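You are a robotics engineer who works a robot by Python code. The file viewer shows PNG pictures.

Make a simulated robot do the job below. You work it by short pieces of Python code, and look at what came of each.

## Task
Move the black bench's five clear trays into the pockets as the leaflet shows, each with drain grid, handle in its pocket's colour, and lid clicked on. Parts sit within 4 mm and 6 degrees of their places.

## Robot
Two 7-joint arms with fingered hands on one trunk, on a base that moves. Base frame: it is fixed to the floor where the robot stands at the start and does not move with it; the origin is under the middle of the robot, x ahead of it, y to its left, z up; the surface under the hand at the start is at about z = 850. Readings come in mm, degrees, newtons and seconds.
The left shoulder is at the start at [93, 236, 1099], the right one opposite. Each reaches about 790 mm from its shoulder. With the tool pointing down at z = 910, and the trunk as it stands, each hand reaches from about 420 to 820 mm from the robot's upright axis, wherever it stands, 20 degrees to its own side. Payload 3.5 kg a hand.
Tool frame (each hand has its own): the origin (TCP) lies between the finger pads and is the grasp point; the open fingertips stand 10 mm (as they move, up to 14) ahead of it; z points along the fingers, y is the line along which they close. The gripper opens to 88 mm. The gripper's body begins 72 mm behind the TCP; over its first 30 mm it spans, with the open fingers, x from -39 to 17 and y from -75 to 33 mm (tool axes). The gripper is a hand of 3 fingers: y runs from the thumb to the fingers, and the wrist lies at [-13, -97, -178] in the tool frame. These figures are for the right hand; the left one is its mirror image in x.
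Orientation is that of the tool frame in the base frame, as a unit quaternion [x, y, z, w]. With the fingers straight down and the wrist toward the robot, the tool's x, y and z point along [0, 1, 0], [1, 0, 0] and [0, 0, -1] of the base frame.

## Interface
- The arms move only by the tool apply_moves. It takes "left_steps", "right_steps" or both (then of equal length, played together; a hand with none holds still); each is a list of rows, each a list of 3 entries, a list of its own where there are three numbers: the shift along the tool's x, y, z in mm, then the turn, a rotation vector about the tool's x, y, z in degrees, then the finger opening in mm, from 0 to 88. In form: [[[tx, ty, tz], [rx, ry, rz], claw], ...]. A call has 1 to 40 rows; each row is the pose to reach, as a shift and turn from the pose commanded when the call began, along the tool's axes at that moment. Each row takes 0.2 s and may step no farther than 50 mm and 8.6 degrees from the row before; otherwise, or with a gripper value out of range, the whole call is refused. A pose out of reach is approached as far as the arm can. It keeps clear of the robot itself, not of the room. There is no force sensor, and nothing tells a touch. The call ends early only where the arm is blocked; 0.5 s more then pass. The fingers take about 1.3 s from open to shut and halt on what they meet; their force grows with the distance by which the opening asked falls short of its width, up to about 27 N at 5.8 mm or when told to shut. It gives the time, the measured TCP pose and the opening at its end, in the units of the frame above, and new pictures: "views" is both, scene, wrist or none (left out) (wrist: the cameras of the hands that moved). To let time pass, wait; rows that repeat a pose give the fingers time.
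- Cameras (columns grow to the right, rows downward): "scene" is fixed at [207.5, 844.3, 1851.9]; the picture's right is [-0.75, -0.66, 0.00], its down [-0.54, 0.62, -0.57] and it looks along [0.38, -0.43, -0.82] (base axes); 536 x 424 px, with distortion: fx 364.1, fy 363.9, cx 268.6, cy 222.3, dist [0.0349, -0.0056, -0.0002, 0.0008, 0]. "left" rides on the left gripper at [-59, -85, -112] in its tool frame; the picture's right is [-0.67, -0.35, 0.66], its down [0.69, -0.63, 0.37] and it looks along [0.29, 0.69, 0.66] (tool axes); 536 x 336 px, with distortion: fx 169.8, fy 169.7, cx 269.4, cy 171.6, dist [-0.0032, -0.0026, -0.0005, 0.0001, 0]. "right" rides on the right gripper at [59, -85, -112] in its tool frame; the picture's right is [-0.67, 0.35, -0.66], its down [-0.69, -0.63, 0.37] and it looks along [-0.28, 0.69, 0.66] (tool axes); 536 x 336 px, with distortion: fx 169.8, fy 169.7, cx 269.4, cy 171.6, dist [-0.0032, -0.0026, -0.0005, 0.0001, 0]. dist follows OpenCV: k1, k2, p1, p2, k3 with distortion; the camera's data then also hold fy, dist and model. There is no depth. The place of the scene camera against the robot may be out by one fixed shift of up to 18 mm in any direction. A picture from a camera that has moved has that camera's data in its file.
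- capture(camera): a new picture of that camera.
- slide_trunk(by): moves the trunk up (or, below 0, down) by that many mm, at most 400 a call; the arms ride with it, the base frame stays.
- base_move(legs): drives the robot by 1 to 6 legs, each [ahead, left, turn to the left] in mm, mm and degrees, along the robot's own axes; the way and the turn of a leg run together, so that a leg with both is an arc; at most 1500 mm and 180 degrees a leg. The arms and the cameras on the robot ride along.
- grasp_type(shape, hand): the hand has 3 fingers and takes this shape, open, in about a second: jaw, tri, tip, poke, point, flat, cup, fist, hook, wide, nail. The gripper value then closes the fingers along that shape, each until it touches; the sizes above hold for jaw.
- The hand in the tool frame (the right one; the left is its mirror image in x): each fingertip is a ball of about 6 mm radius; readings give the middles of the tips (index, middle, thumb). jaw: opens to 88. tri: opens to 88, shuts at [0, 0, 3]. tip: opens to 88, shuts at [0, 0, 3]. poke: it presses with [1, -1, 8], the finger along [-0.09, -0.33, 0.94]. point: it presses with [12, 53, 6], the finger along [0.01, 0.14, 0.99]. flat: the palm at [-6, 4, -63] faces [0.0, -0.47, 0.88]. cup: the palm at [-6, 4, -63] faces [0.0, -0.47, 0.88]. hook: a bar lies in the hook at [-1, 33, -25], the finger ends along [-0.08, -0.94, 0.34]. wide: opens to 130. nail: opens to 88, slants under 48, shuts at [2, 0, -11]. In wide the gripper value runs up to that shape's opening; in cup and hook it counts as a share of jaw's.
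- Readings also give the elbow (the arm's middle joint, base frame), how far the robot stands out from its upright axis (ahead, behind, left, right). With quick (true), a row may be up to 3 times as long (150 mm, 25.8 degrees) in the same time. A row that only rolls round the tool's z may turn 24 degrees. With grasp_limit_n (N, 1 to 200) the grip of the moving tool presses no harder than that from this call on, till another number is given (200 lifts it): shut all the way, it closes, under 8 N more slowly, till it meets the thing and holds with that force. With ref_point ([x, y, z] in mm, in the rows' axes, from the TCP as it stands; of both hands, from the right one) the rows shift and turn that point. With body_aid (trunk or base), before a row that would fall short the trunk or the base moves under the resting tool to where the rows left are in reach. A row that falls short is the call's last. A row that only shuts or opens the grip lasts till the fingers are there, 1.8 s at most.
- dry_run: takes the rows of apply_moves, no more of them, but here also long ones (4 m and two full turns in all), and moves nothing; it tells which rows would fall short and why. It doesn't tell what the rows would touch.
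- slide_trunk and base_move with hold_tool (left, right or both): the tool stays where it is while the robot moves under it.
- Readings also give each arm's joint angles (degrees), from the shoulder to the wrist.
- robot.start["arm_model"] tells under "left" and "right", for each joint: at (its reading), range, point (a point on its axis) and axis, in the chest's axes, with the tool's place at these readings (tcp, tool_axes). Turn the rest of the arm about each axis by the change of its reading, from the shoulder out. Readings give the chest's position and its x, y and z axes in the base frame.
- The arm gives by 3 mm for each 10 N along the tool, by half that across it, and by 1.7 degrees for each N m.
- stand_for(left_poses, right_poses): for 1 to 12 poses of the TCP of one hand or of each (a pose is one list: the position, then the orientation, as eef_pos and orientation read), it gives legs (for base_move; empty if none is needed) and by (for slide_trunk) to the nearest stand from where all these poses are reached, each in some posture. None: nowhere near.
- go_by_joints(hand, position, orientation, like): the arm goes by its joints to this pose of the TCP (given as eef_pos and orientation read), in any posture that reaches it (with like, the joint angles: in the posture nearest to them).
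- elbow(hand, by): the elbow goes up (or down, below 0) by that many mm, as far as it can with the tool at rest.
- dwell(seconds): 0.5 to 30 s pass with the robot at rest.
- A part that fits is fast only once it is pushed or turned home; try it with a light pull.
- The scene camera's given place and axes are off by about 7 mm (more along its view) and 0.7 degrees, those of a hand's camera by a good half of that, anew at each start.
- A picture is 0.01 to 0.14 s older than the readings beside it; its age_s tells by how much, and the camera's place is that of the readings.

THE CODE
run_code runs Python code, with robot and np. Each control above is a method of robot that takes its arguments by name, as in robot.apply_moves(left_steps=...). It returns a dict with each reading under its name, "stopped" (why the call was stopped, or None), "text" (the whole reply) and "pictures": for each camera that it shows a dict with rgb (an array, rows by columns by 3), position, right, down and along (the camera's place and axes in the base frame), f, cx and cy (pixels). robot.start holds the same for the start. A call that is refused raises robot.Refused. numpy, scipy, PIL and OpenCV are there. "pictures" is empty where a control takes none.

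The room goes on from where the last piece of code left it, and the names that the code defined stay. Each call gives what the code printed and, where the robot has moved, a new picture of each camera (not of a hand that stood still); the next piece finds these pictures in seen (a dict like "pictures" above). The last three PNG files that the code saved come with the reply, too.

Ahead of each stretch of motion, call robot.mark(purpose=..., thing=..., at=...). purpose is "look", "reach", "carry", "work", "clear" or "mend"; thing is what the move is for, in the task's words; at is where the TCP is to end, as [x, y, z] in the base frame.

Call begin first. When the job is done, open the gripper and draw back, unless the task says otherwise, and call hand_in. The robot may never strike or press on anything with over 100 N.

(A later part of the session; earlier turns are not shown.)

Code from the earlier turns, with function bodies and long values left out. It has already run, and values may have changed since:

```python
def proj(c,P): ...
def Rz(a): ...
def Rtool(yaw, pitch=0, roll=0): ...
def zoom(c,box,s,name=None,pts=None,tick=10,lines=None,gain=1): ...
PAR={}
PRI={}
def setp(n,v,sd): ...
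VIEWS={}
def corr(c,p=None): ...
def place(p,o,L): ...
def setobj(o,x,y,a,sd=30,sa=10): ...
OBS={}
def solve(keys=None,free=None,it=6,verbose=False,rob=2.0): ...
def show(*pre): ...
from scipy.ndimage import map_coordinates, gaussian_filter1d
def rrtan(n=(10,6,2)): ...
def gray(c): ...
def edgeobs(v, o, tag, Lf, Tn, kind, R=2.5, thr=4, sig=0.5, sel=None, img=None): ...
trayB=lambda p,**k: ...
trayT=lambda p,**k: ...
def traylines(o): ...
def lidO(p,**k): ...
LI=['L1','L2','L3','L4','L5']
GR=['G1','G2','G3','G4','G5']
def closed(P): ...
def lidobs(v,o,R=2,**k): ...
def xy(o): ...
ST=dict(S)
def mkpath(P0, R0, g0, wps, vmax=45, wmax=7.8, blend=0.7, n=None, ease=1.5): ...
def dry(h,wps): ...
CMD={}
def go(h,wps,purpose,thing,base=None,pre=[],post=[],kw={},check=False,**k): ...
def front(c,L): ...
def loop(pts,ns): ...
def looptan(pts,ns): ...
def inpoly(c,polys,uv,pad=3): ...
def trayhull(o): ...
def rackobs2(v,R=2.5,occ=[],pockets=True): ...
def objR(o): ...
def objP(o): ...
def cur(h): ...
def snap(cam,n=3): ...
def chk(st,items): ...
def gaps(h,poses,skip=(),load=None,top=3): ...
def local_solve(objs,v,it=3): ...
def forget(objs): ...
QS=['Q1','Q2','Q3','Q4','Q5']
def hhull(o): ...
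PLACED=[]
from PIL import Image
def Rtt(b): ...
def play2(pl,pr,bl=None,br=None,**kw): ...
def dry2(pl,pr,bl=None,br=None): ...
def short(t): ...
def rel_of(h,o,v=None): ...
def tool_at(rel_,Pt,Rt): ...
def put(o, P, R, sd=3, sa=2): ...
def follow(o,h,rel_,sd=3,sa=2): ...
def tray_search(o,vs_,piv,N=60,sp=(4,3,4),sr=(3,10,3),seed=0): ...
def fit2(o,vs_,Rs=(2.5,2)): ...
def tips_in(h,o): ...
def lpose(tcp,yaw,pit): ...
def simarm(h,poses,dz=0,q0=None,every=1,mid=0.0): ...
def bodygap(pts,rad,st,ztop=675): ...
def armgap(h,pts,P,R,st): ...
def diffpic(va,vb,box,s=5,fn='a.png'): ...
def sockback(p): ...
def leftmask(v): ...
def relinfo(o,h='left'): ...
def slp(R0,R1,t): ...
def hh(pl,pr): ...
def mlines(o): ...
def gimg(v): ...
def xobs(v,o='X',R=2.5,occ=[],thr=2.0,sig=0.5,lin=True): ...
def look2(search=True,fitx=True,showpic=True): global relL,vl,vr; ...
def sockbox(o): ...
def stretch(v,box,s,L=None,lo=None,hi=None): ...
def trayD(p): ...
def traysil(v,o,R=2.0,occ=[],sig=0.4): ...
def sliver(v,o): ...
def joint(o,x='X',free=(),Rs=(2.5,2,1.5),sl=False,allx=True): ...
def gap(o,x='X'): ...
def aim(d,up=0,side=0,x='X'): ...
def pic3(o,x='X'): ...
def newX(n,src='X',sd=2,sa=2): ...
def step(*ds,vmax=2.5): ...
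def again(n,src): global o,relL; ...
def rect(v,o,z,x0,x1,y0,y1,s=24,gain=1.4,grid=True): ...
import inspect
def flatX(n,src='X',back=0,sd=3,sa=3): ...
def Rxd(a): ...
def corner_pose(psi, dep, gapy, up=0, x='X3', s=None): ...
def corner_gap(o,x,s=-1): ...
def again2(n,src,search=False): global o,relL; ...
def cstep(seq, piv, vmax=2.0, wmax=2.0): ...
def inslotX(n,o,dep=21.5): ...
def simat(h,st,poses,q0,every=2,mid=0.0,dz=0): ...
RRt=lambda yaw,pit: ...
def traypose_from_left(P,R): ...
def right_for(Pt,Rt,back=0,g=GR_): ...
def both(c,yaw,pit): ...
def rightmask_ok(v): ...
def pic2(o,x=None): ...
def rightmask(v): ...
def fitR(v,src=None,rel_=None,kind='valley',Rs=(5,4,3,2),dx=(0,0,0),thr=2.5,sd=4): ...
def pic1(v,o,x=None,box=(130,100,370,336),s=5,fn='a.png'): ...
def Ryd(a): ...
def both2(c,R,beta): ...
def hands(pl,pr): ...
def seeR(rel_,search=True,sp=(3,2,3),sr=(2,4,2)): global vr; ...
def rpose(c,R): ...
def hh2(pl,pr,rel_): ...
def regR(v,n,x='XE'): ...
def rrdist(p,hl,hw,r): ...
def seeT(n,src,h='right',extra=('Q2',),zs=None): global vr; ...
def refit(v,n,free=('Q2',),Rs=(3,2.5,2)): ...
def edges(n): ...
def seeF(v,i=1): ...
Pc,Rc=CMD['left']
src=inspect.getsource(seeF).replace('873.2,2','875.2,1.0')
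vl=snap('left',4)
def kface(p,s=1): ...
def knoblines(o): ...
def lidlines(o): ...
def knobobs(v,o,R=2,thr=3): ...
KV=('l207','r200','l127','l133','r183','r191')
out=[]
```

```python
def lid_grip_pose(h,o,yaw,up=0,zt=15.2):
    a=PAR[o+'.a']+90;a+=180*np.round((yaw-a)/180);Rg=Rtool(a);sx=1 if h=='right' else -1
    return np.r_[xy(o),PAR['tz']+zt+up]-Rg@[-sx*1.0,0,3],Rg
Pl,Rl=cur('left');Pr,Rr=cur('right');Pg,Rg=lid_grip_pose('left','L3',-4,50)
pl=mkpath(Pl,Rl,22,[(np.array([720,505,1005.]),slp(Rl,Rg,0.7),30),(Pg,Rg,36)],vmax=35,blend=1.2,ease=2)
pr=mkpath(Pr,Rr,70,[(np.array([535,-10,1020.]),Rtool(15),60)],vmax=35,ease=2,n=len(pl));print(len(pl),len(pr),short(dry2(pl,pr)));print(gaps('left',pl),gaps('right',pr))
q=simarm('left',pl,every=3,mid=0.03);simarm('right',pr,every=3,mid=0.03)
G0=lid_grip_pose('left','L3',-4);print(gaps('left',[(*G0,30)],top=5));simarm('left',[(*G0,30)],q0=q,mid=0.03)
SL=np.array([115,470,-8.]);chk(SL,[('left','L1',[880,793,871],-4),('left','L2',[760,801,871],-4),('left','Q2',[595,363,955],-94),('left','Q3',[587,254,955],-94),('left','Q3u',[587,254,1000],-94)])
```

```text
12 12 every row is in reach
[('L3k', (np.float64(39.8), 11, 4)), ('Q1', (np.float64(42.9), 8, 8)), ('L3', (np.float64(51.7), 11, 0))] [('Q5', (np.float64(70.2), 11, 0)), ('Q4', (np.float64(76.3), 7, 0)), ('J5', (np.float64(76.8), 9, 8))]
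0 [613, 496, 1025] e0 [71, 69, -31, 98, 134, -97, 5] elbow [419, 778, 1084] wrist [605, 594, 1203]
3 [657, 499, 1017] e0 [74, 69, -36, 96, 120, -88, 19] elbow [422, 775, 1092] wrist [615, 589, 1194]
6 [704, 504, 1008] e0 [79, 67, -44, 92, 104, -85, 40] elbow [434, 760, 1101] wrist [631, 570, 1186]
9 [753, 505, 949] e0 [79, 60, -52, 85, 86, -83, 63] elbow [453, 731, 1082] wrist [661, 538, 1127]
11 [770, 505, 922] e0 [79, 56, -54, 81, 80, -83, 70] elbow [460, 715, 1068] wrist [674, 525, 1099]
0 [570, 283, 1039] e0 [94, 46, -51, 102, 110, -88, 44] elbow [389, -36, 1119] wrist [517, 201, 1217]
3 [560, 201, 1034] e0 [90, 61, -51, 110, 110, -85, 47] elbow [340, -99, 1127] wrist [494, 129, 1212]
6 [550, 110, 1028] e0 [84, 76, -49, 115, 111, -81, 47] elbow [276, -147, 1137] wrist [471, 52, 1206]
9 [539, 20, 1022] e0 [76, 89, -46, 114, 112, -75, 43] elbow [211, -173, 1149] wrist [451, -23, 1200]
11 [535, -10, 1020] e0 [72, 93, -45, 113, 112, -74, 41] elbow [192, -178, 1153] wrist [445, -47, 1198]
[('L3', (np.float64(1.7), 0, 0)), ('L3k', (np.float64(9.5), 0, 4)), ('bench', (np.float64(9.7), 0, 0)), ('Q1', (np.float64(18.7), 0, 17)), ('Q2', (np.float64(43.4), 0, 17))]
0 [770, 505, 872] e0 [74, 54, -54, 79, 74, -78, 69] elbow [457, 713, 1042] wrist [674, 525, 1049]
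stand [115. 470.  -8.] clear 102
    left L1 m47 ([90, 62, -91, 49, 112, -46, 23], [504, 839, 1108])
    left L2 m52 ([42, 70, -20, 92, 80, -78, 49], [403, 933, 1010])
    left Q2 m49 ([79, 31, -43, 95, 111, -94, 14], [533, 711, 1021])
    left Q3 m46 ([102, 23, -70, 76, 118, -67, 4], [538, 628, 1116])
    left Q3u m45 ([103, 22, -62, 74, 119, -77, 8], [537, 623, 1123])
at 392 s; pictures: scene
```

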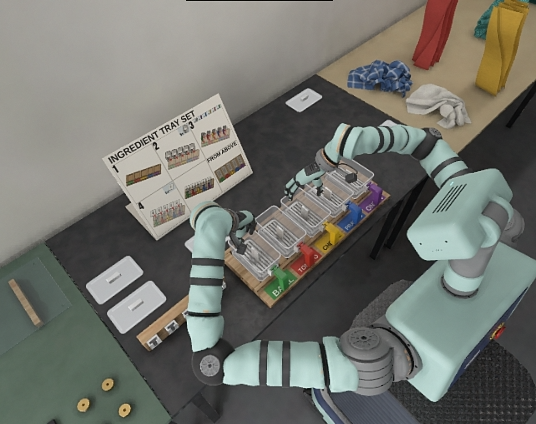

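```python
robot.mark(purpose='reach',thing='lid',at=[float(x) for x in Pg.round(1)])
play2(pl,pr,(Pl,Rl),(Pr,Rr));print(ST['left_elbow'],ST['right_elbow'])
def lidhull(o): return place(PAR,o,np.vstack([lidO(PAR),[[x,y,21] for x in (-20,20) for y in (-6,6)]]))
def see_lid(h,o,fn='a.png',box=None,s=4,rack=True):
    v=snap(h,4);c=corr(v)
    for k in [k for k in OBS if k[1]==o]: OBS.pop(k)
    setobj(o,*xy(o),PAR[o+'.a'],3,2)
    for R_ in (3,2.5,2):
        occ=[trayhull(t) for t in QS]+sum([hhull(h_) for h_ in PLACED],[])
        if rack:
            rackobs2(v,2.5,occ,pockets=False)
            for q in OPEN: edgeobs(v,q,'top',trayT,rrtan(),'ridge',2.5)
        lidobs(v,o,R_,sel=~inpoly(c,occ,proj(c,place(PAR,o,lidO(PAR)))));knobobs(v,o,R_);local_solve([o],v)
    show(o+'.',v+'.');print({k[1]+k[2]:(len(OBS[k](PAR)),round(float(np.median(np.abs(OBS[k](PAR)))),2)) for k in OBS if k[0]==v and len(k)==3});c=corr(v)
    if box is None: u=proj(c,objP(o)).astype(int);x0=int(np.clip(u[0]-130,0,276));y0=int(np.clip(u[1]-110,0,116));box=(x0,y0,x0+260,y0+220)
    zoom(c,box,s,fn,lines=front(c,lidlines(o)),tick=0);return v
OPEN=list(QS);vl=see_lid('left','L3',s=5)
```

```text
left pos [769.7 505.6 920.9] yaw -4.5 z-axis [ 0.     0.006 -1.   ] gap 36.0 q [76, 55, -49, 82, 79, -86, 70] stopped None t 395.1
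right pos [ 533.8   -9.1 1020.5] yaw 14.7 z-axis [ 0.002  0.006 -1.   ] gap 59.4 q [66, 92, -37, 114, 112, -76, 43] stopped None t 395.1
[457.1, 710.3, 1058.5] [189.7, -178.2, 1144.4]
L3. x=770.04(0.27) y=507.17(0.69) a=85.35(0.23)
l208. t0=-0.51(0.50) r0=-0.11(0.13) t1=-0.13(0.46) r1=-0.04(0.13) t2=-0.41(0.27) r2=-0.07(0.13)
{'Q1top': (4, 1.84), 'L3out': (34, 0.22), 'L3knob': (12, 0.63)}
at 395 s; pictures: scene, right, left, a.png
```

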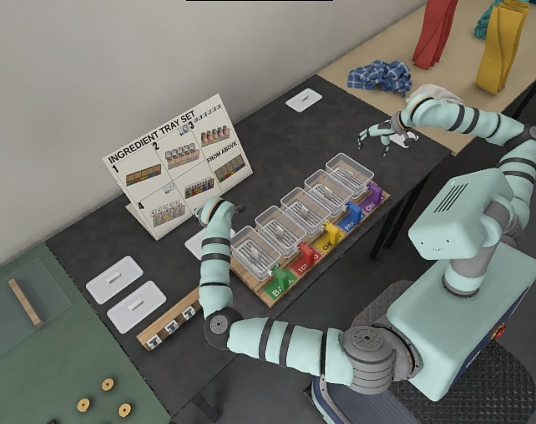

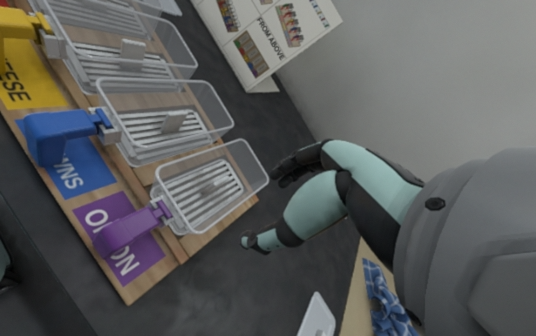

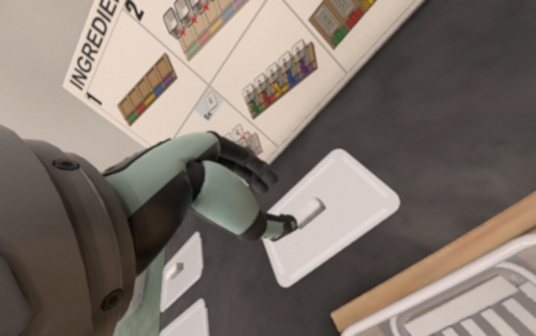

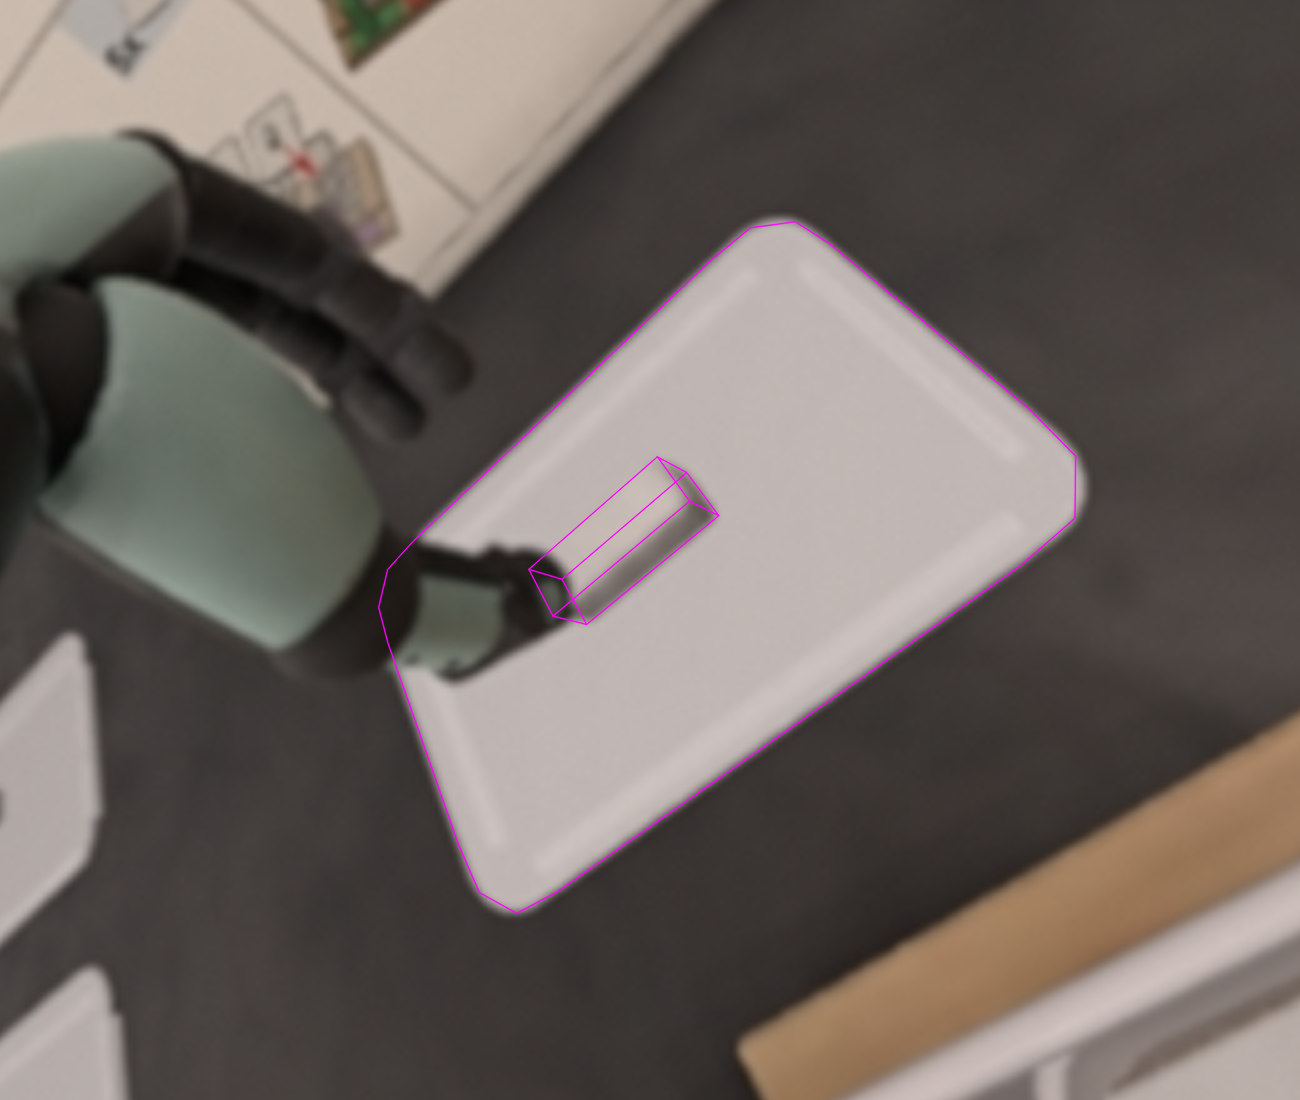

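```python
im=rect(vl,'L3',2.8,-80,80,-52,52,s=9,gain=1.0).astype(float);im=np.clip((im-165)*6,0,255).astype(np.uint8);Image.fromarray(im).save('a.png')
c=corr(vl);g=gray(VIEWS[vl])
for name,P in (('y',lambda t,q:[q,t,2.8]),('x',lambda t,q:[t,q,2.8])):
    ts=np.arange(-80,80,0.25) if name=='x' else np.arange(-50,50,0.25);qs=np.arange(-50,-25,1.) if name=='y' else np.arange(5,25,1.)
    pr=np.mean([map_coordinates(g,proj(c,place(PAR,'L3',np.array([P(t,q) for t in ts]))).T[::-1],order=3) for q in qs],0)
    for lo,hi in ((-44,-32),(32,44)) if name=='y' else ((-73,-62),(62,73)):
        m=(ts>lo)&(ts<hi);print(name,[(t,round(p,1)) for t,p in zip(ts[m][::3],pr[m][::3].tolist())])
```

```text
y [(np.float64(-43.75), 183.1), (np.float64(-43.0), 183.6), (np.float64(-42.25), 183.7), (np.float64(-41.5), 184.2), (np.float64(-40.75), 185.2), (np.float64(-40.0), 186.7), (np.float64(-39.25), 188.7), (np.float64(-38.5), 190.8), (np.float64(-37.75), 192.6), (np.float64(-37.0), 193.4), (np.float64(-36.25), 192.8), (np.float64(-35.5), 191.3), (np.float64(-34.75), 189.6), (np.float64(-34.0), 187.6), (np.float64(-33.25), 185.8), (np.float64(-32.5), 184.5)]
y [(np.float64(32.25), 184.5), (np.float64(33.0), 184.5), (np.float64(33.75), 184.5), (np.float64(34.5), 184.4), (np.float64(35.25), 185.1), (np.float64(36.0), 187.9), (np.float64(36.75), 191.7), (np.float64(37.5), 193.8), (np.float64(38.25), 195.2), (np.float64(39.0), 195.5), (np.float64(39.75), 194.1), (np.float64(40.5), 191.7), (np.float64(41.25), 188.3), (np.float64(42.0), 185.7), (np.float64(42.75), 182.9), (np.float64(43.5), 165.8)]
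x [(np.float64(-72.75), 185.7), (np.float64(-72.0), 185.0), (np.float64(-71.25), 185.6), (np.float64(-70.5), 188.4), (np.float64(-69.75), 192.7), (np.float64(-69.0), 194.0), (np.float64(-68.25), 192.9), (np.float64(-67.5), 193.4), (np.float64(-66.75), 193.2), (np.float64(-66.0), 189.5), (np.float64(-65.25), 185.8), (np.float64(-64.5), 184.6), (np.float64(-63.75), 184.4), (np.float64(-63.0), 184.6), (np.float64(-62.25), 184.6)]
x [(np.float64(62.25), 184.4), (np.float64(63.0), 186.0), (np.float64(63.75), 188.0), (np.float64(64.5), 189.9), (np.float64(65.25), 191.9), (np.float64(66.0), 193.4), (np.float64(66.75), 194.0), (np.float64(67.5), 193.4), (np.float64(68.25), 192.0), (np.float64(69.0), 190.1), (np.float64(69.75), 187.9), (np.float64(70.5), 185.9), (np.float64(71.25), 184.3), (np.float64(72.0), 183.5), (np.float64(72.75), 183.1)]
at 395 s; pictures: a.png
```

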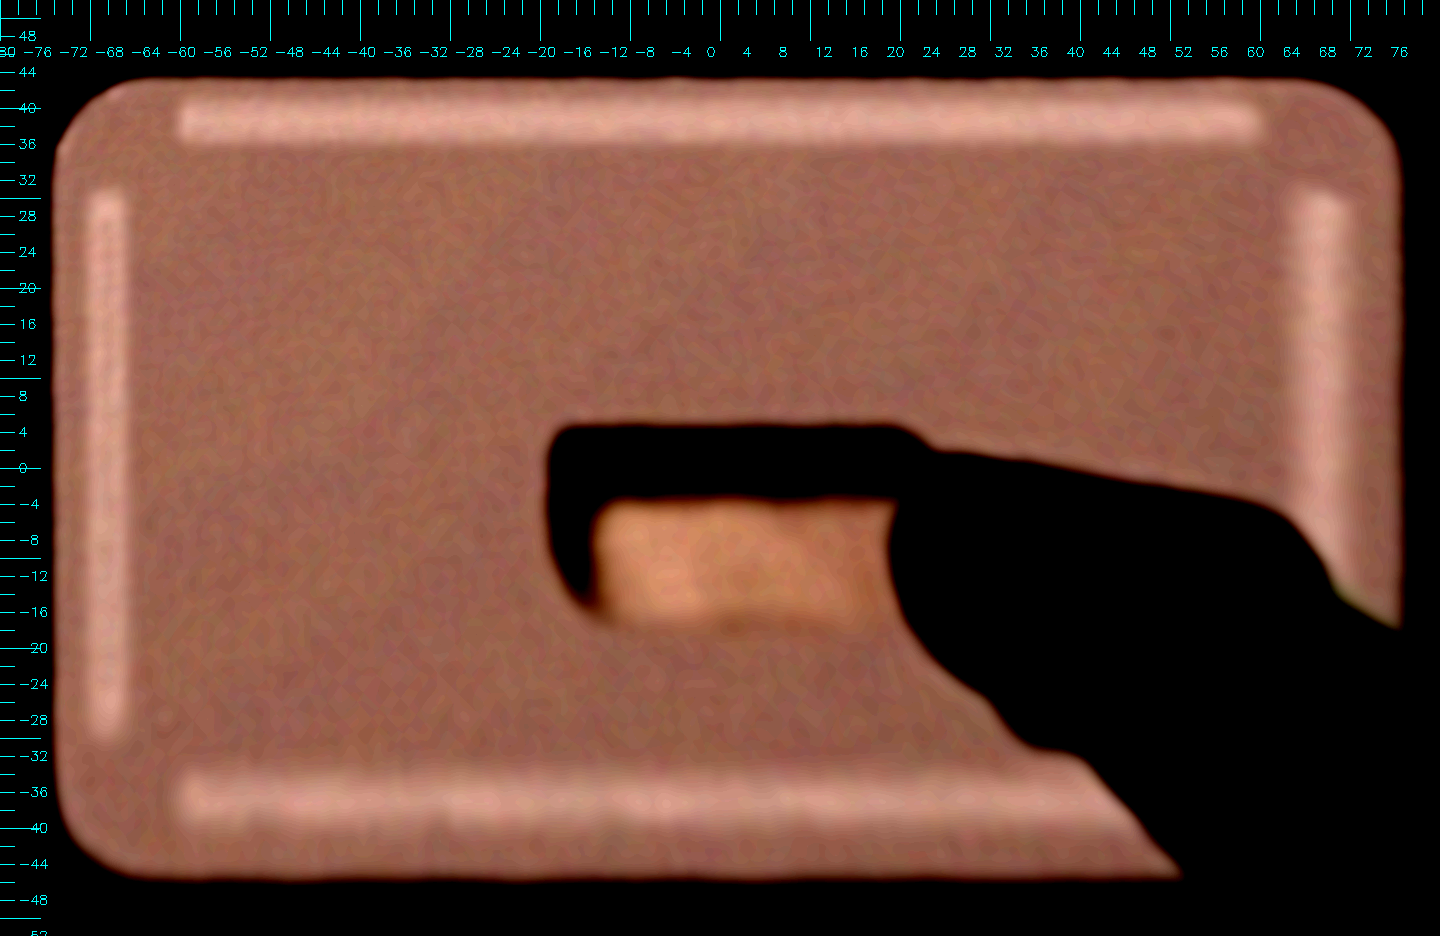

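```python
def held_lid(h,o,P=None,R=None,rel_=None,sd=(1.5,1.5,1.5,2,3,2),extra=True,fn='a.png',s=4,box=None,v=None,Q=None,Rs=(3,2.5,2),thr=6):
    # fit the held lid (6 dof) and, if given, tray Q
    v=v or snap(h,4);c=corr(v)
    if rel_ is not None: follow(o,h,rel_)
    else: put(o,P,R)
    for k,s_ in zip(('x','y','z','a','rx','ry'),sd): PRI[o+'.'+k]=(PAR[o+'.'+k],s_)
    if Q: forget([Q]);PRI[Q+'.z']=(871.15,0.25);[PRI.update({Q+'.'+k:(PAR[Q+'.'+k],s_)}) for k,s_ in (('x',1.5),('y',1.5),('a',1))]
    for R_ in Rs:
        c=corr(v);lh=[lidhull(o)]+[lidhull(q) for q in ON.values()];occ=[trayhull(t) for t in QS]+sum([hhull(h_) for h_ in PLACED],[])+lh
        if extra:
            rackobs2(v,2.5,occ,pockets=False)
            for q in QS:
                if q in OPEN: edgeobs(v,q,'top',trayT,rrtan(),'ridge',2.5,sel=~inpoly(c,lh,proj(c,place(PAR,q,trayT(PAR))),2))
            if Q: edgeobs(v,Q,'bot',trayB,rrtan(),'ridge',2.5,sel=~inpoly(c,lh,proj(c,place(PAR,Q,trayB(PAR))),2))
        edgeobs(v,o,'out',lidO,rrtan(),'down',R_,thr=thr,sig=0.5);knobobs(v,o,R_)
        solve(keys=[k for k in OBS if k[0]==v],free=lambda n:n.split('.')[0] in (o,v,Q),it=3)
    show(o+'.',v+'.',*([Q+'.'] if Q else []));print({k[1]+k[2]:(len(OBS[k](PAR)),round(float(np.median(np.abs(OBS[k](PAR)))),2)) for k in OBS if k[0]==v and len(k)==3})
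    r_=rel_of(h,o);print('in hand',r_[0].round(1),'up',r_[1][:,2].round(3),'long',r_[1][:,0].round(3))
    if Q: lidgap(o,Q)
    c=corr(v);box=box or ((150,90,450,336) if h=='left' else (86,90,386,336))
    zoom(c,box,s,fn,lines=front(c,lidlines(o)+(traylines(Q)[:2] if Q else [])),tick=0);return v,r_
def lidgap(o,Q):
    Rt=objR(Q);d=Rt.T@(objP(o)-objP(Q));da=(PAR[o+'.a']-PAR[Q+'.a']+90)%180-90;n=Rt.T@objR(o)[:,2]
    print('lid rel. tray: dx %.2f dy %.2f z %.2f yaw %.2f tilt(x,y) %.1f %.1f'%(d[0],d[1],objP(o)[2],da,np.degrees(n[0]),np.degrees(n[1])));return d,da
ON={}
def pinch_lid(h,o,yaw,force=25):
    Pg,Rg=lid_grip_pose(h,o,yaw)
    go(h,[(Pg+[0,0,18],Rg,34),(Pg,Rg,30)],'reach','lid',post=[(Pg,Rg,0)],kw=dict(grasp_limit_n=force),vmax=20,blend=0.4)
    print(ST[h+'_fingertips']);LI.remove(o)
    v,r_=held_lid(h,o+'h',objP(o),objR(o),sd=(2,2,0.7,3,2,1.5),extra=False);tips_in(h,o+'h');return v,r_
vl,relD=pinch_lid('left','L3',-4)
```

```text
left pos [770.7 505.6 872.9] yaw -4.3 z-axis [-0.    -0.006 -1.   ] gap 9.8 q [72, 53, -50, 80, 73, -80, 69] stopped None t 397.6
[[-4.4, 10.5, 3.1], [8.5, 10.7, 2.6], [-0.5, -11.0, 2.7]]
L3h. x=770.79(0.63) y=507.09(0.62) a=85.83(0.24) z=853.76(0.49) rx=-0.04(0.42) ry=-0.12(0.38)
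l209. t0=0.18(0.55) r0=-0.01(0.14) t1=-0.13(0.56) r1=-0.02(0.14) t2=-0.15(0.52) r2=0.00(0.15)
{'L3hout': (31, 0.14), 'L3hknob': (5, 0.28)}
in hand [ 1.  -0.  18.2] up [-0.007  0.    -1.   ] long [ 1.    -0.004 -0.007]
left [[-5.4, -10.5, 15.1], [7.5, -10.8, 15.5], [-1.4, 11.0, 15.5]]
at 398 s; pictures: scene, left, a.png
```

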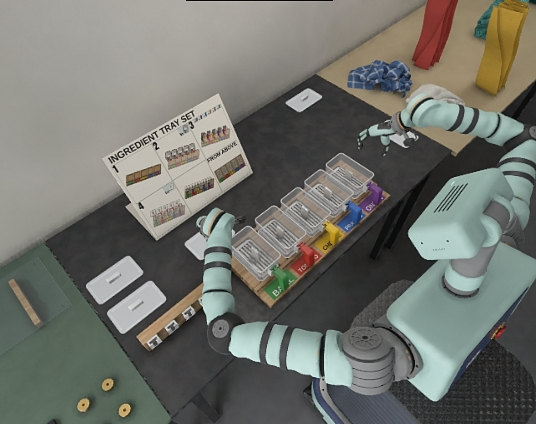

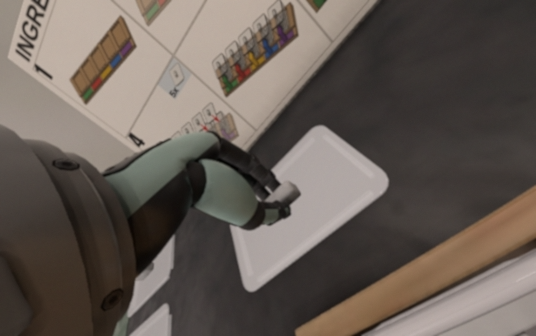

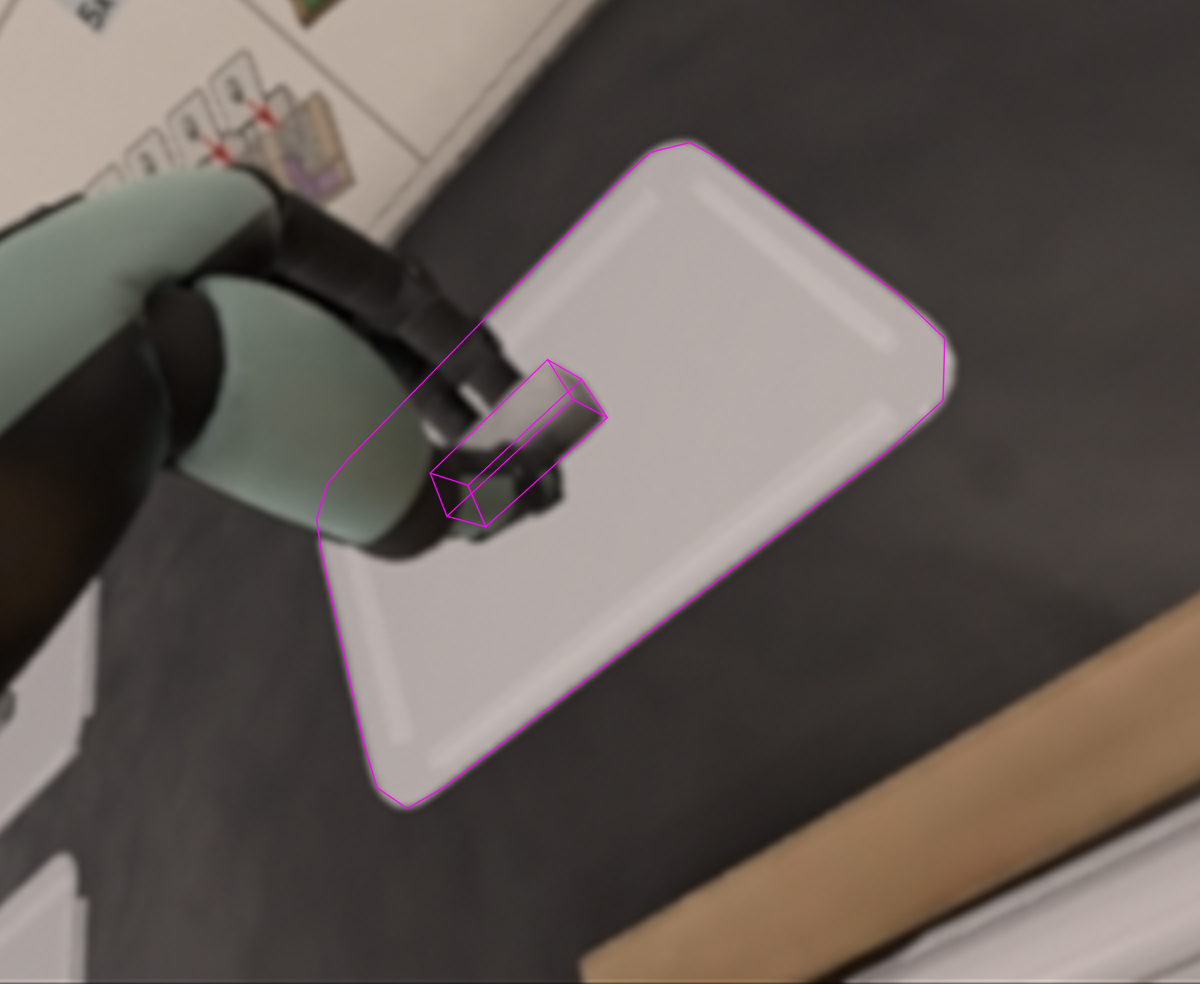

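```python
LL=np.array([[x,y,2.] for x in (-75,-37,0,37,75) for y in (-45,0,45)])
def lload(rel_): return (10,np.c_[rel_[0]+LL@rel_[1].T,np.full(len(LL),2.)])
def lid_over(rel_,Q,z,yaw,d=(0,0)):
    # tool pose for the lid's origin at height z over tray Q; yaw: wanted tool heading
    best=None
    for k in (0,180):
        P,R=tool_at(rel_,np.r_[place(PAR,Q,[d[0],d[1],0])[:2],z],Rz(PAR[Q+'.a']+k));y=np.degrees(np.arctan2(R[1,1],R[0,1]));e=abs((y-yaw+180)%360-180)
        if best is None or e<best[0]: best=(e,P,R)
    return best[1],best[2]
Pc,Rc=cur('left');Th=lid_over(relD,'Q1',957,-94)
w=[(Pc+[0,0,60],Rc,0),(Pc+[-12,0,120],slp(Rc,Th[1],0.12),0),(Th[0]+[25,5,24],slp(Rc,Th[1],0.9),0),(*Th,0)]
ps=mkpath(Pc,Rc,0,w,vmax=34,wmax=7,blend=0.9,ease=2);t=dry('left',ps);g=gaps('left',ps[1:],load=lload(relD));print(len(ps),t,g)
assert 'every row' in t and g[0][1][0]>6
go('left',w,'carry','lid',vmax=34,wmax=7,blend=0.9,ease=2)
vl,relD=held_lid('left','d1',rel_=relD,Q='Q1')
```

```text
17 every row is in reach [('Q1', (np.float64(15.8), 15, 22)), ('J1', (np.float64(17.6), 15, 19)), ('Q1s', (np.float64(20.8), 15, 19))]
left pos [601.5 473.8 976.3] yaw -94.8 z-axis [-0.008 -0.004 -1.   ] gap 8.6 q [68, 62, -32, 96, 138, -102, -9] stopped None t 401.5
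d1. x=602.63(0.27) y=472.59(0.32) a=-3.13(0.24) z=957.38(0.42) rx=1.74(0.42) ry=-0.96(0.46)
l210. t0=0.37(0.35) r0=-0.01(0.06) t1=0.45(0.32) r1=0.00(0.06) t2=0.10(0.23) r2=-0.00(0.07)
Q1. x=603.18(0.28) y=473.39(0.21) a=-4.91(0.15) z=871.25(0.24)
{'rackL1': (6, 0.11), 'rackL2': (4, 0.18), 'Q1top': (13, 0.31), 'Q2top': (15, 0.47), 'Q3top': (26, 0.31), 'Q4top': (35, 0.32), 'Q5top': (40, 0.99), 'Q1bot': (15, 0.27), 'd1out': (29, 0.27), 'd1knob': (2, 1.64)}
in hand [ 1.3  0.4 18.5] up [-0.025  0.035 -0.999] long [ 0.999 -0.031 -0.026]
lid rel. tray: dx -0.49 dy -0.84 z 957.38 yaw 1.77 tilt(x,y) -0.9 -1.8
at 401 s; pictures: scene, left, a.png
```

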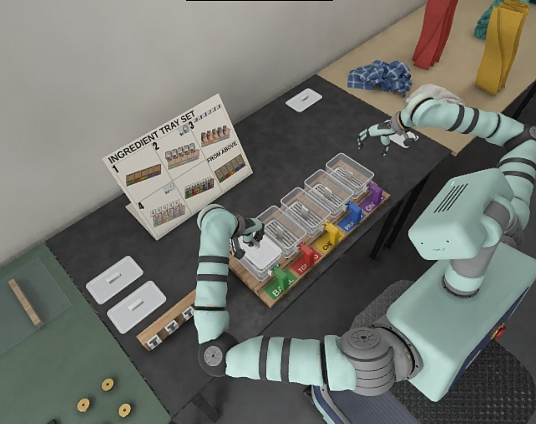

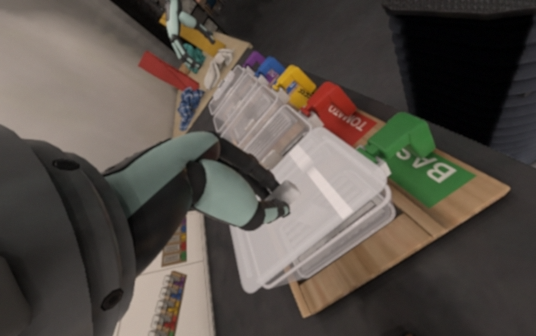

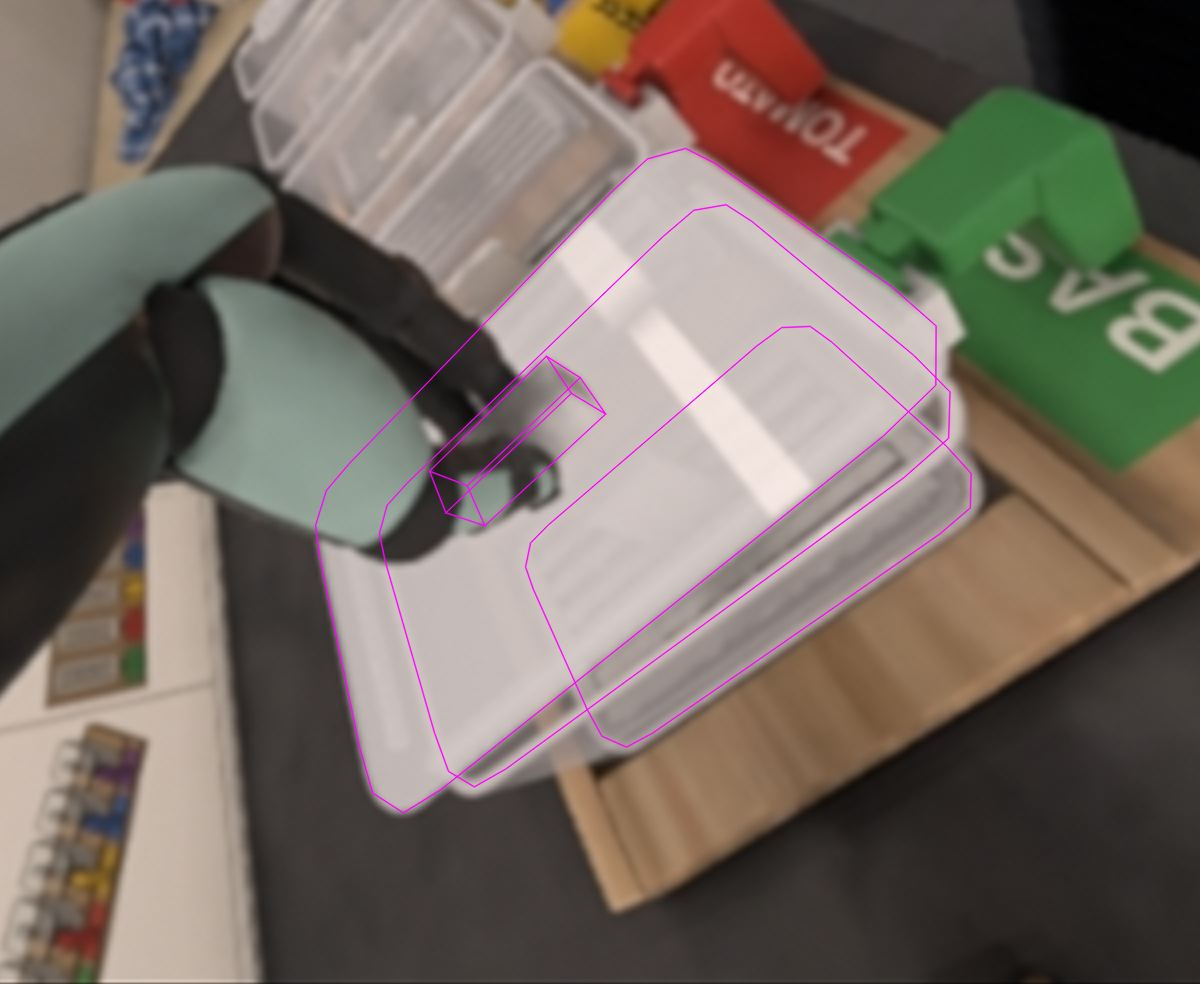

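```python
setobj('Q1',603.25,473.7,-4.7,1,1)
Ta=lid_over(relD,'Q1',947,-94);Tb=lid_over(relD,'Q1',936.8,-94)
go('left',[(*Ta,0),(*Tb,0)],'carry','lid',vmax=6,wmax=1.8,blend=0.4,ease=1.5)
vl,relD2=held_lid('left','d2',rel_=relD,Q='Q1');print(cur('left')[0].round(1),CMD['left'][0].round(1))
```

```text
left pos [601.5 473.6 959.5] yaw -96.3 z-axis [-0.023 -0.025 -0.999] gap 8.4 q [65, 60, -30, 95, 138, -102, -11] stopped None t 402.7
d2. x=603.54(0.28) y=475.16(0.39) a=-6.18(0.27) z=941.06(0.48) rx=2.08(0.48) ry=1.35(0.50)
l211. t0=-0.15(0.33) r0=-0.11(0.06) t1=-0.07(0.32) r1=-0.05(0.06) t2=-0.44(0.23) r2=-0.12(0.07)
Q1. x=603.14(0.33) y=473.27(0.23) a=-5.16(0.22) z=871.21(0.24)
{'rackL1': (6, 0.28), 'rackL2': (2, 0.26), 'Q2top': (20, 0.35), 'Q3top': (20, 0.34), 'Q4top': (21, 0.56), 'Q5top': (32, 0.46), 'Q1bot': (16, 0.08), 'd2out': (29, 0.78), 'rackL3': (1, 3.23)}
in hand [ 1.4 -1.8 17.7] up [ 0.005  0.064 -0.998] long [ 1.    -0.005  0.005]
lid rel. tray: dx 0.23 dy 1.91 z 941.06 yaw -1.01 tilt(x,y) 1.3 -2.1
[602.4 474.  958.9] [602.5 474.9 955.3]
at 403 s; pictures: scene, left, a.png
```

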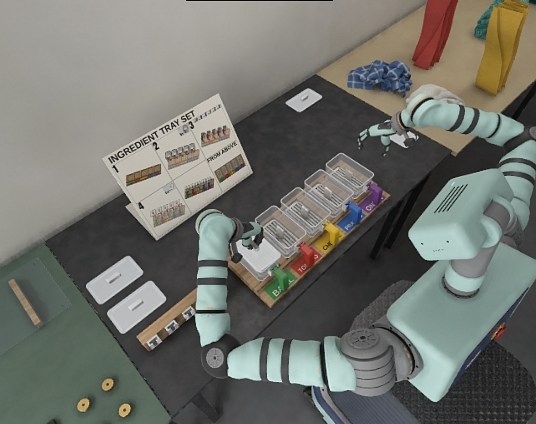

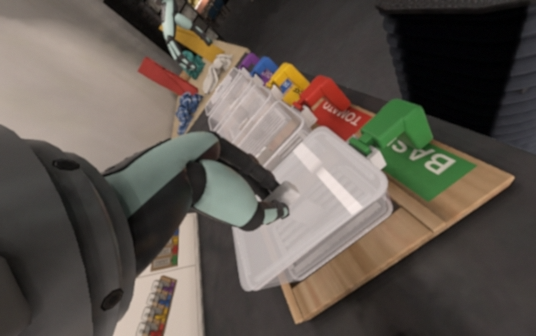

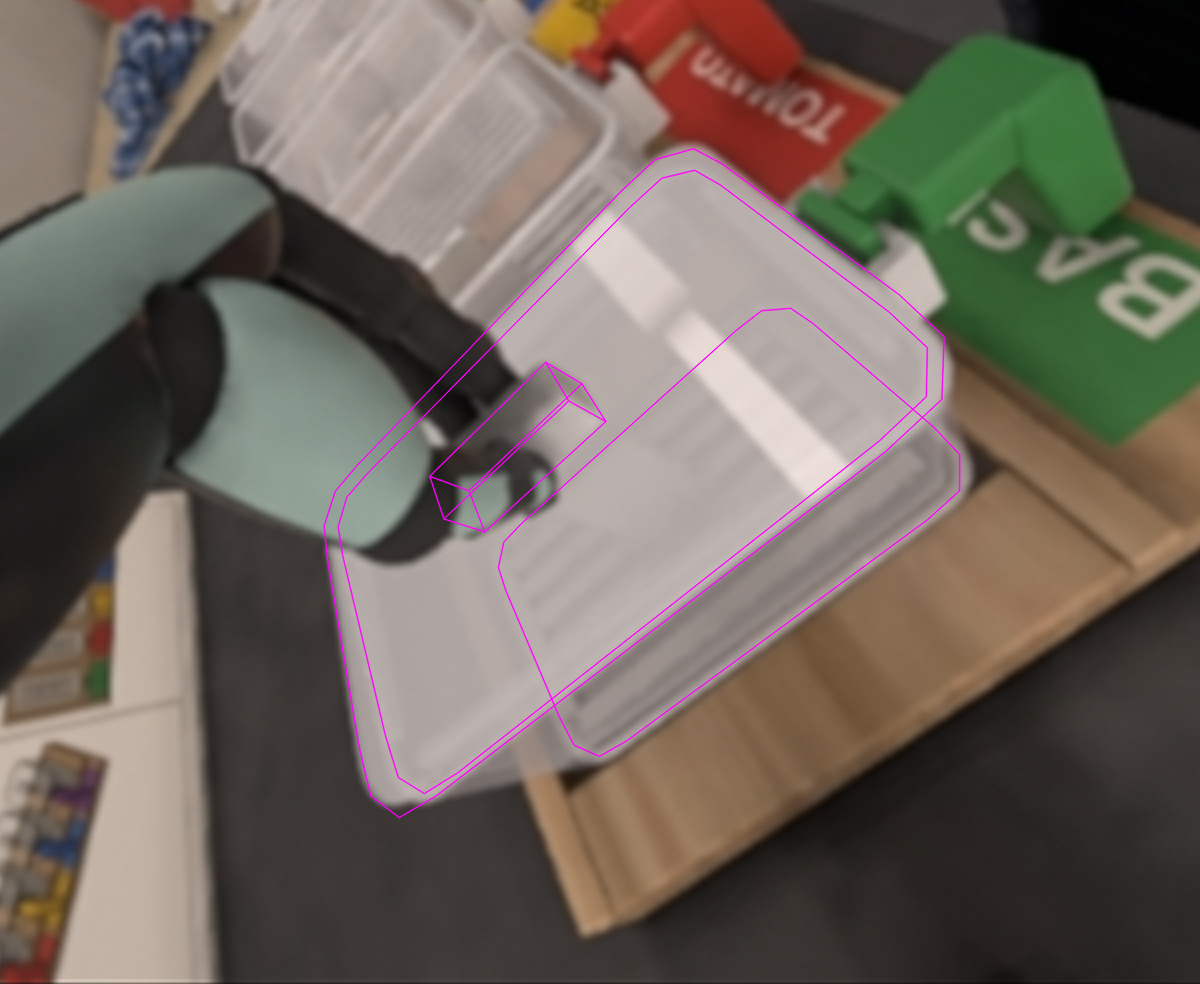

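```python
Image.fromarray(stretch(vl,(220,115,400,300),7,None,lo=90,hi=225)).save('a.png')
vr=snap('right',4);c=corr(vr);u=proj(c,place(PAR,'Q1',[0,0,69]));print(u)
vs=snap('scene');c=corr(vs);u=proj(c,place(PAR,'Q1',[0,0,69])).astype(int);Image.fromarray(stretch(vs,(u[0]-45,u[1]-40,u[0]+45,u[1]+50),10)).save('b.png')
```

```text
[ 55.38932932 -98.61961386]
at 403 s; pictures: a.png, b.png
```

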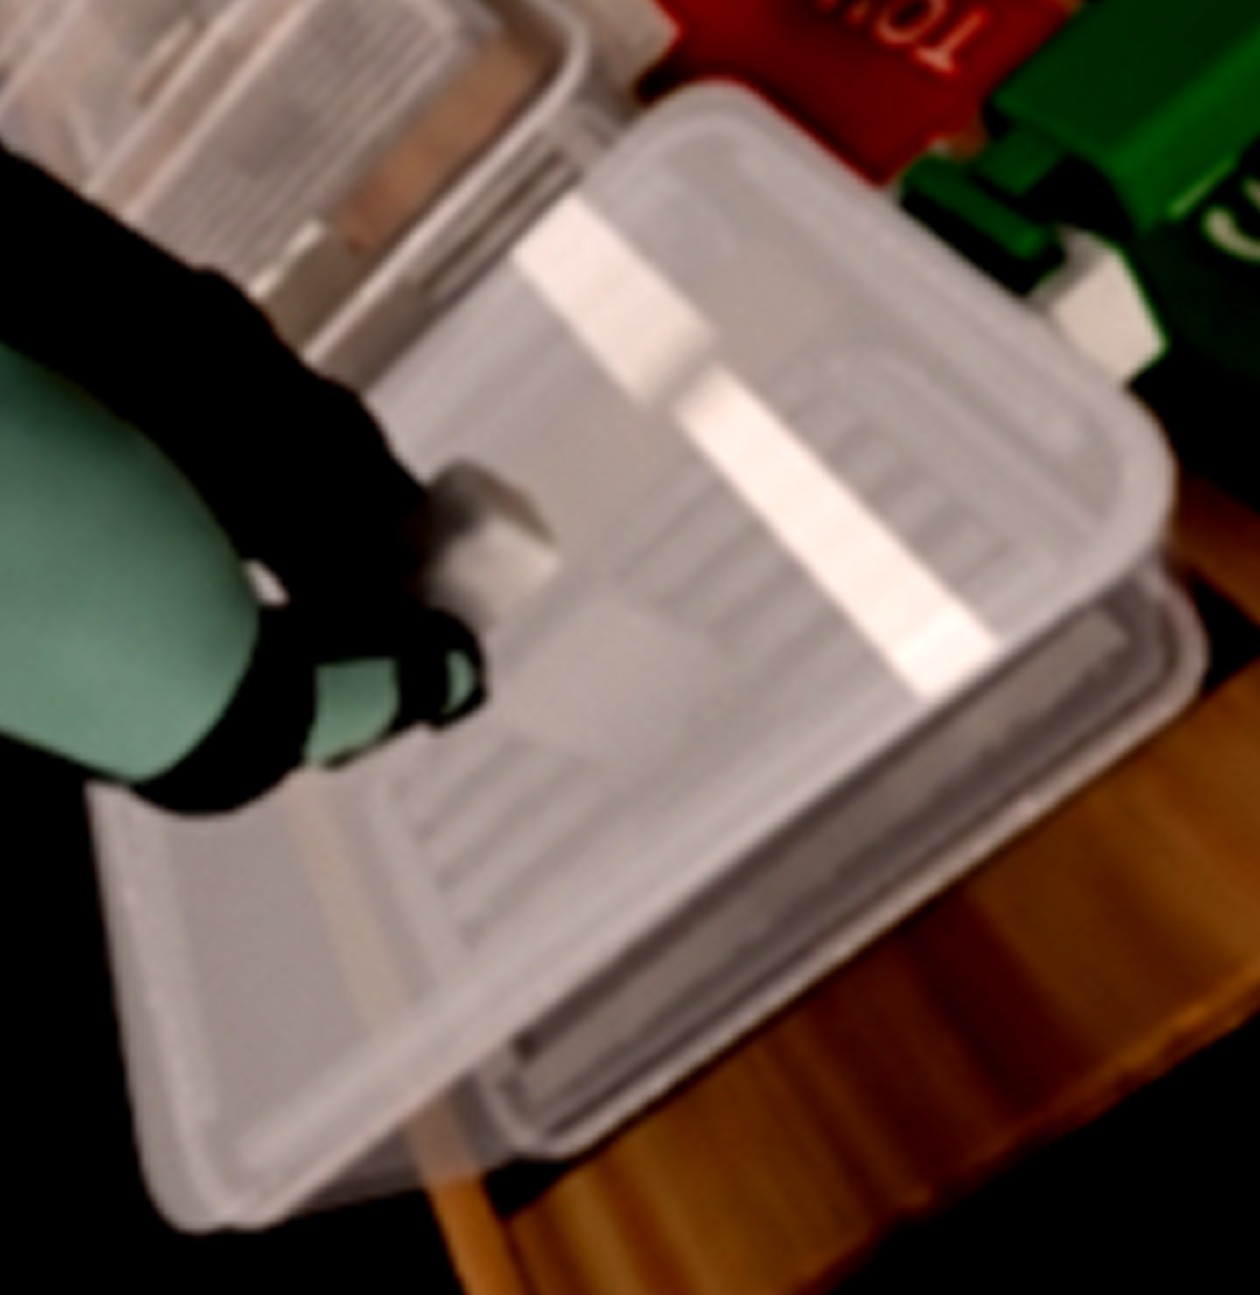

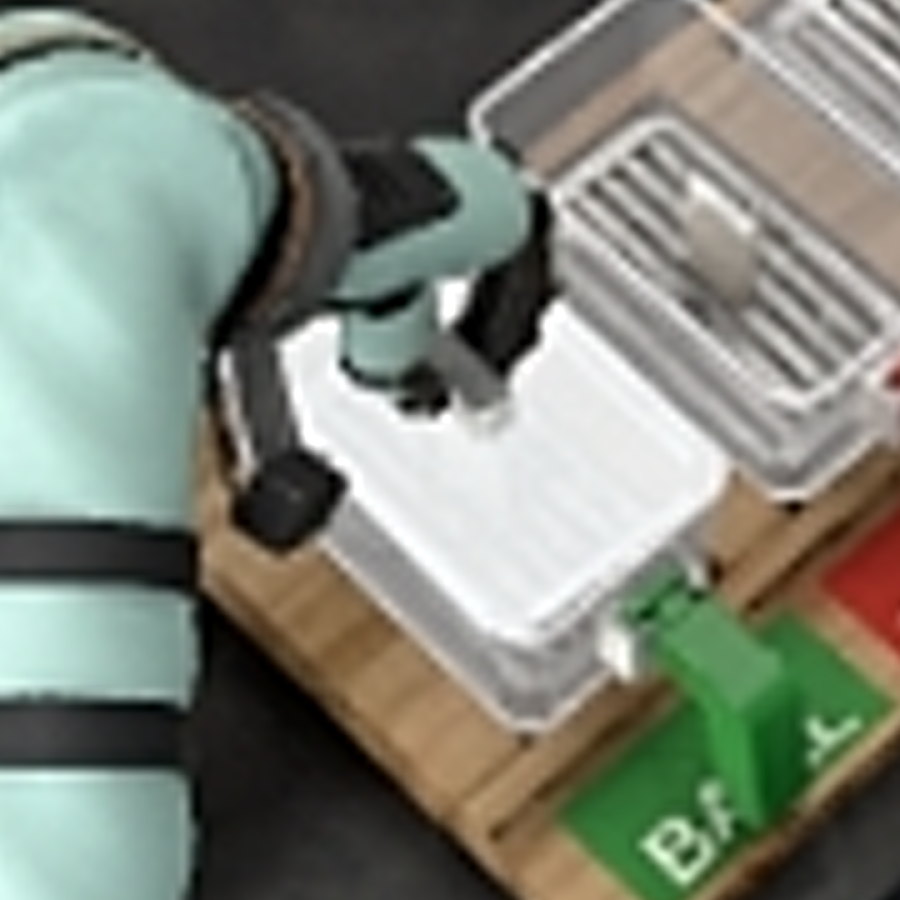

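```python
def refit_lid(v,o,rel_,h,Q,near=False,sd=(0.7,0.7,0.7,2,3,2),Rs=(2.5,2,2)):
    follow(o,h,rel_)
    for k,s_ in zip(('x','y','z','a','rx','ry'),sd): PRI[o+'.'+k]=(PAR[o+'.'+k],s_)
    for R_ in Rs:
        c=corr(v);cl=objR(o).T@(c['position']-objP(o));Lp=lidO(PAR);sel=(Lp[:,1]*np.sign(cl[1])<38)|near
        edgeobs(v,o,'out',lidO,rrtan(),'down',R_,thr=4,sig=0.5,sel=sel);OBS.pop((v,o,'knob'),None)
        solve(keys=[k for k in OBS if k[0]==v],free=lambda n:n.split('.')[0] in (o,v,Q),it=3)
    show(o+'.',Q+'.');r_=rel_of(h,o);print('in hand',r_[0].round(1),'up',r_[1][:,2].round(3),'long',r_[1][:,0].round(3),np.round(OBS[(v,o,'out')](PAR)*0.5,1));lidgap(o,Q);return r_
relD2=refit_lid(vl,'d2',relD,'left','Q1')
def riblines(o,zs=(0,)):
    L=[]
    for z in zs:
        for s in (1,-1): L+=[place(PAR,o,[[-60,s*39.7,z],[60,s*39.7,z]]),place(PAR,o,[[s*69.5,-30.5,z],[s*69.5,30.5,z]])]
    return L
Image.fromarray(stretch(vl,(220,115,400,300),7,[closed(place(PAR,'d2',lidO(PAR)))]+traylines('Q1')[:2]+riblines('d2'),lo=90,hi=225)).save('a.png')
im=rect(vl,'Q1',69.3,-84,84,-56,56,s=8,gain=1.0).astype(float);im=np.clip((im-150)*4.5,0,255).astype(np.uint8);Image.fromarray(im).save('b.png')
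```

```text
d2. x=603.15(0.27) y=473.25(0.53) a=-7.38(0.50) z=940.66(0.39) rx=2.72(0.69) ry=0.99(0.43)
Q1. x=603.14(0.32) y=473.29(0.23) a=-5.16(0.22) z=871.21(0.24)
in hand [ 1.2  0.2 18.2] up [-0.002  0.075 -0.997] long [ 1.     0.016 -0.001] [ 0.1  0.1  0.4  0.1  0.1  0.   0.  -0.1 -0.   0.  -0.2 -0.1  0.1  0.2
  0.2 -0.  -0.2 -0.6 -0.6]
lid rel. tray: dx 0.01 dy -0.04 z 940.66 yaw -2.22 tilt(x,y) 0.9 -2.8
at 403 s; pictures: a.png, b.png
```

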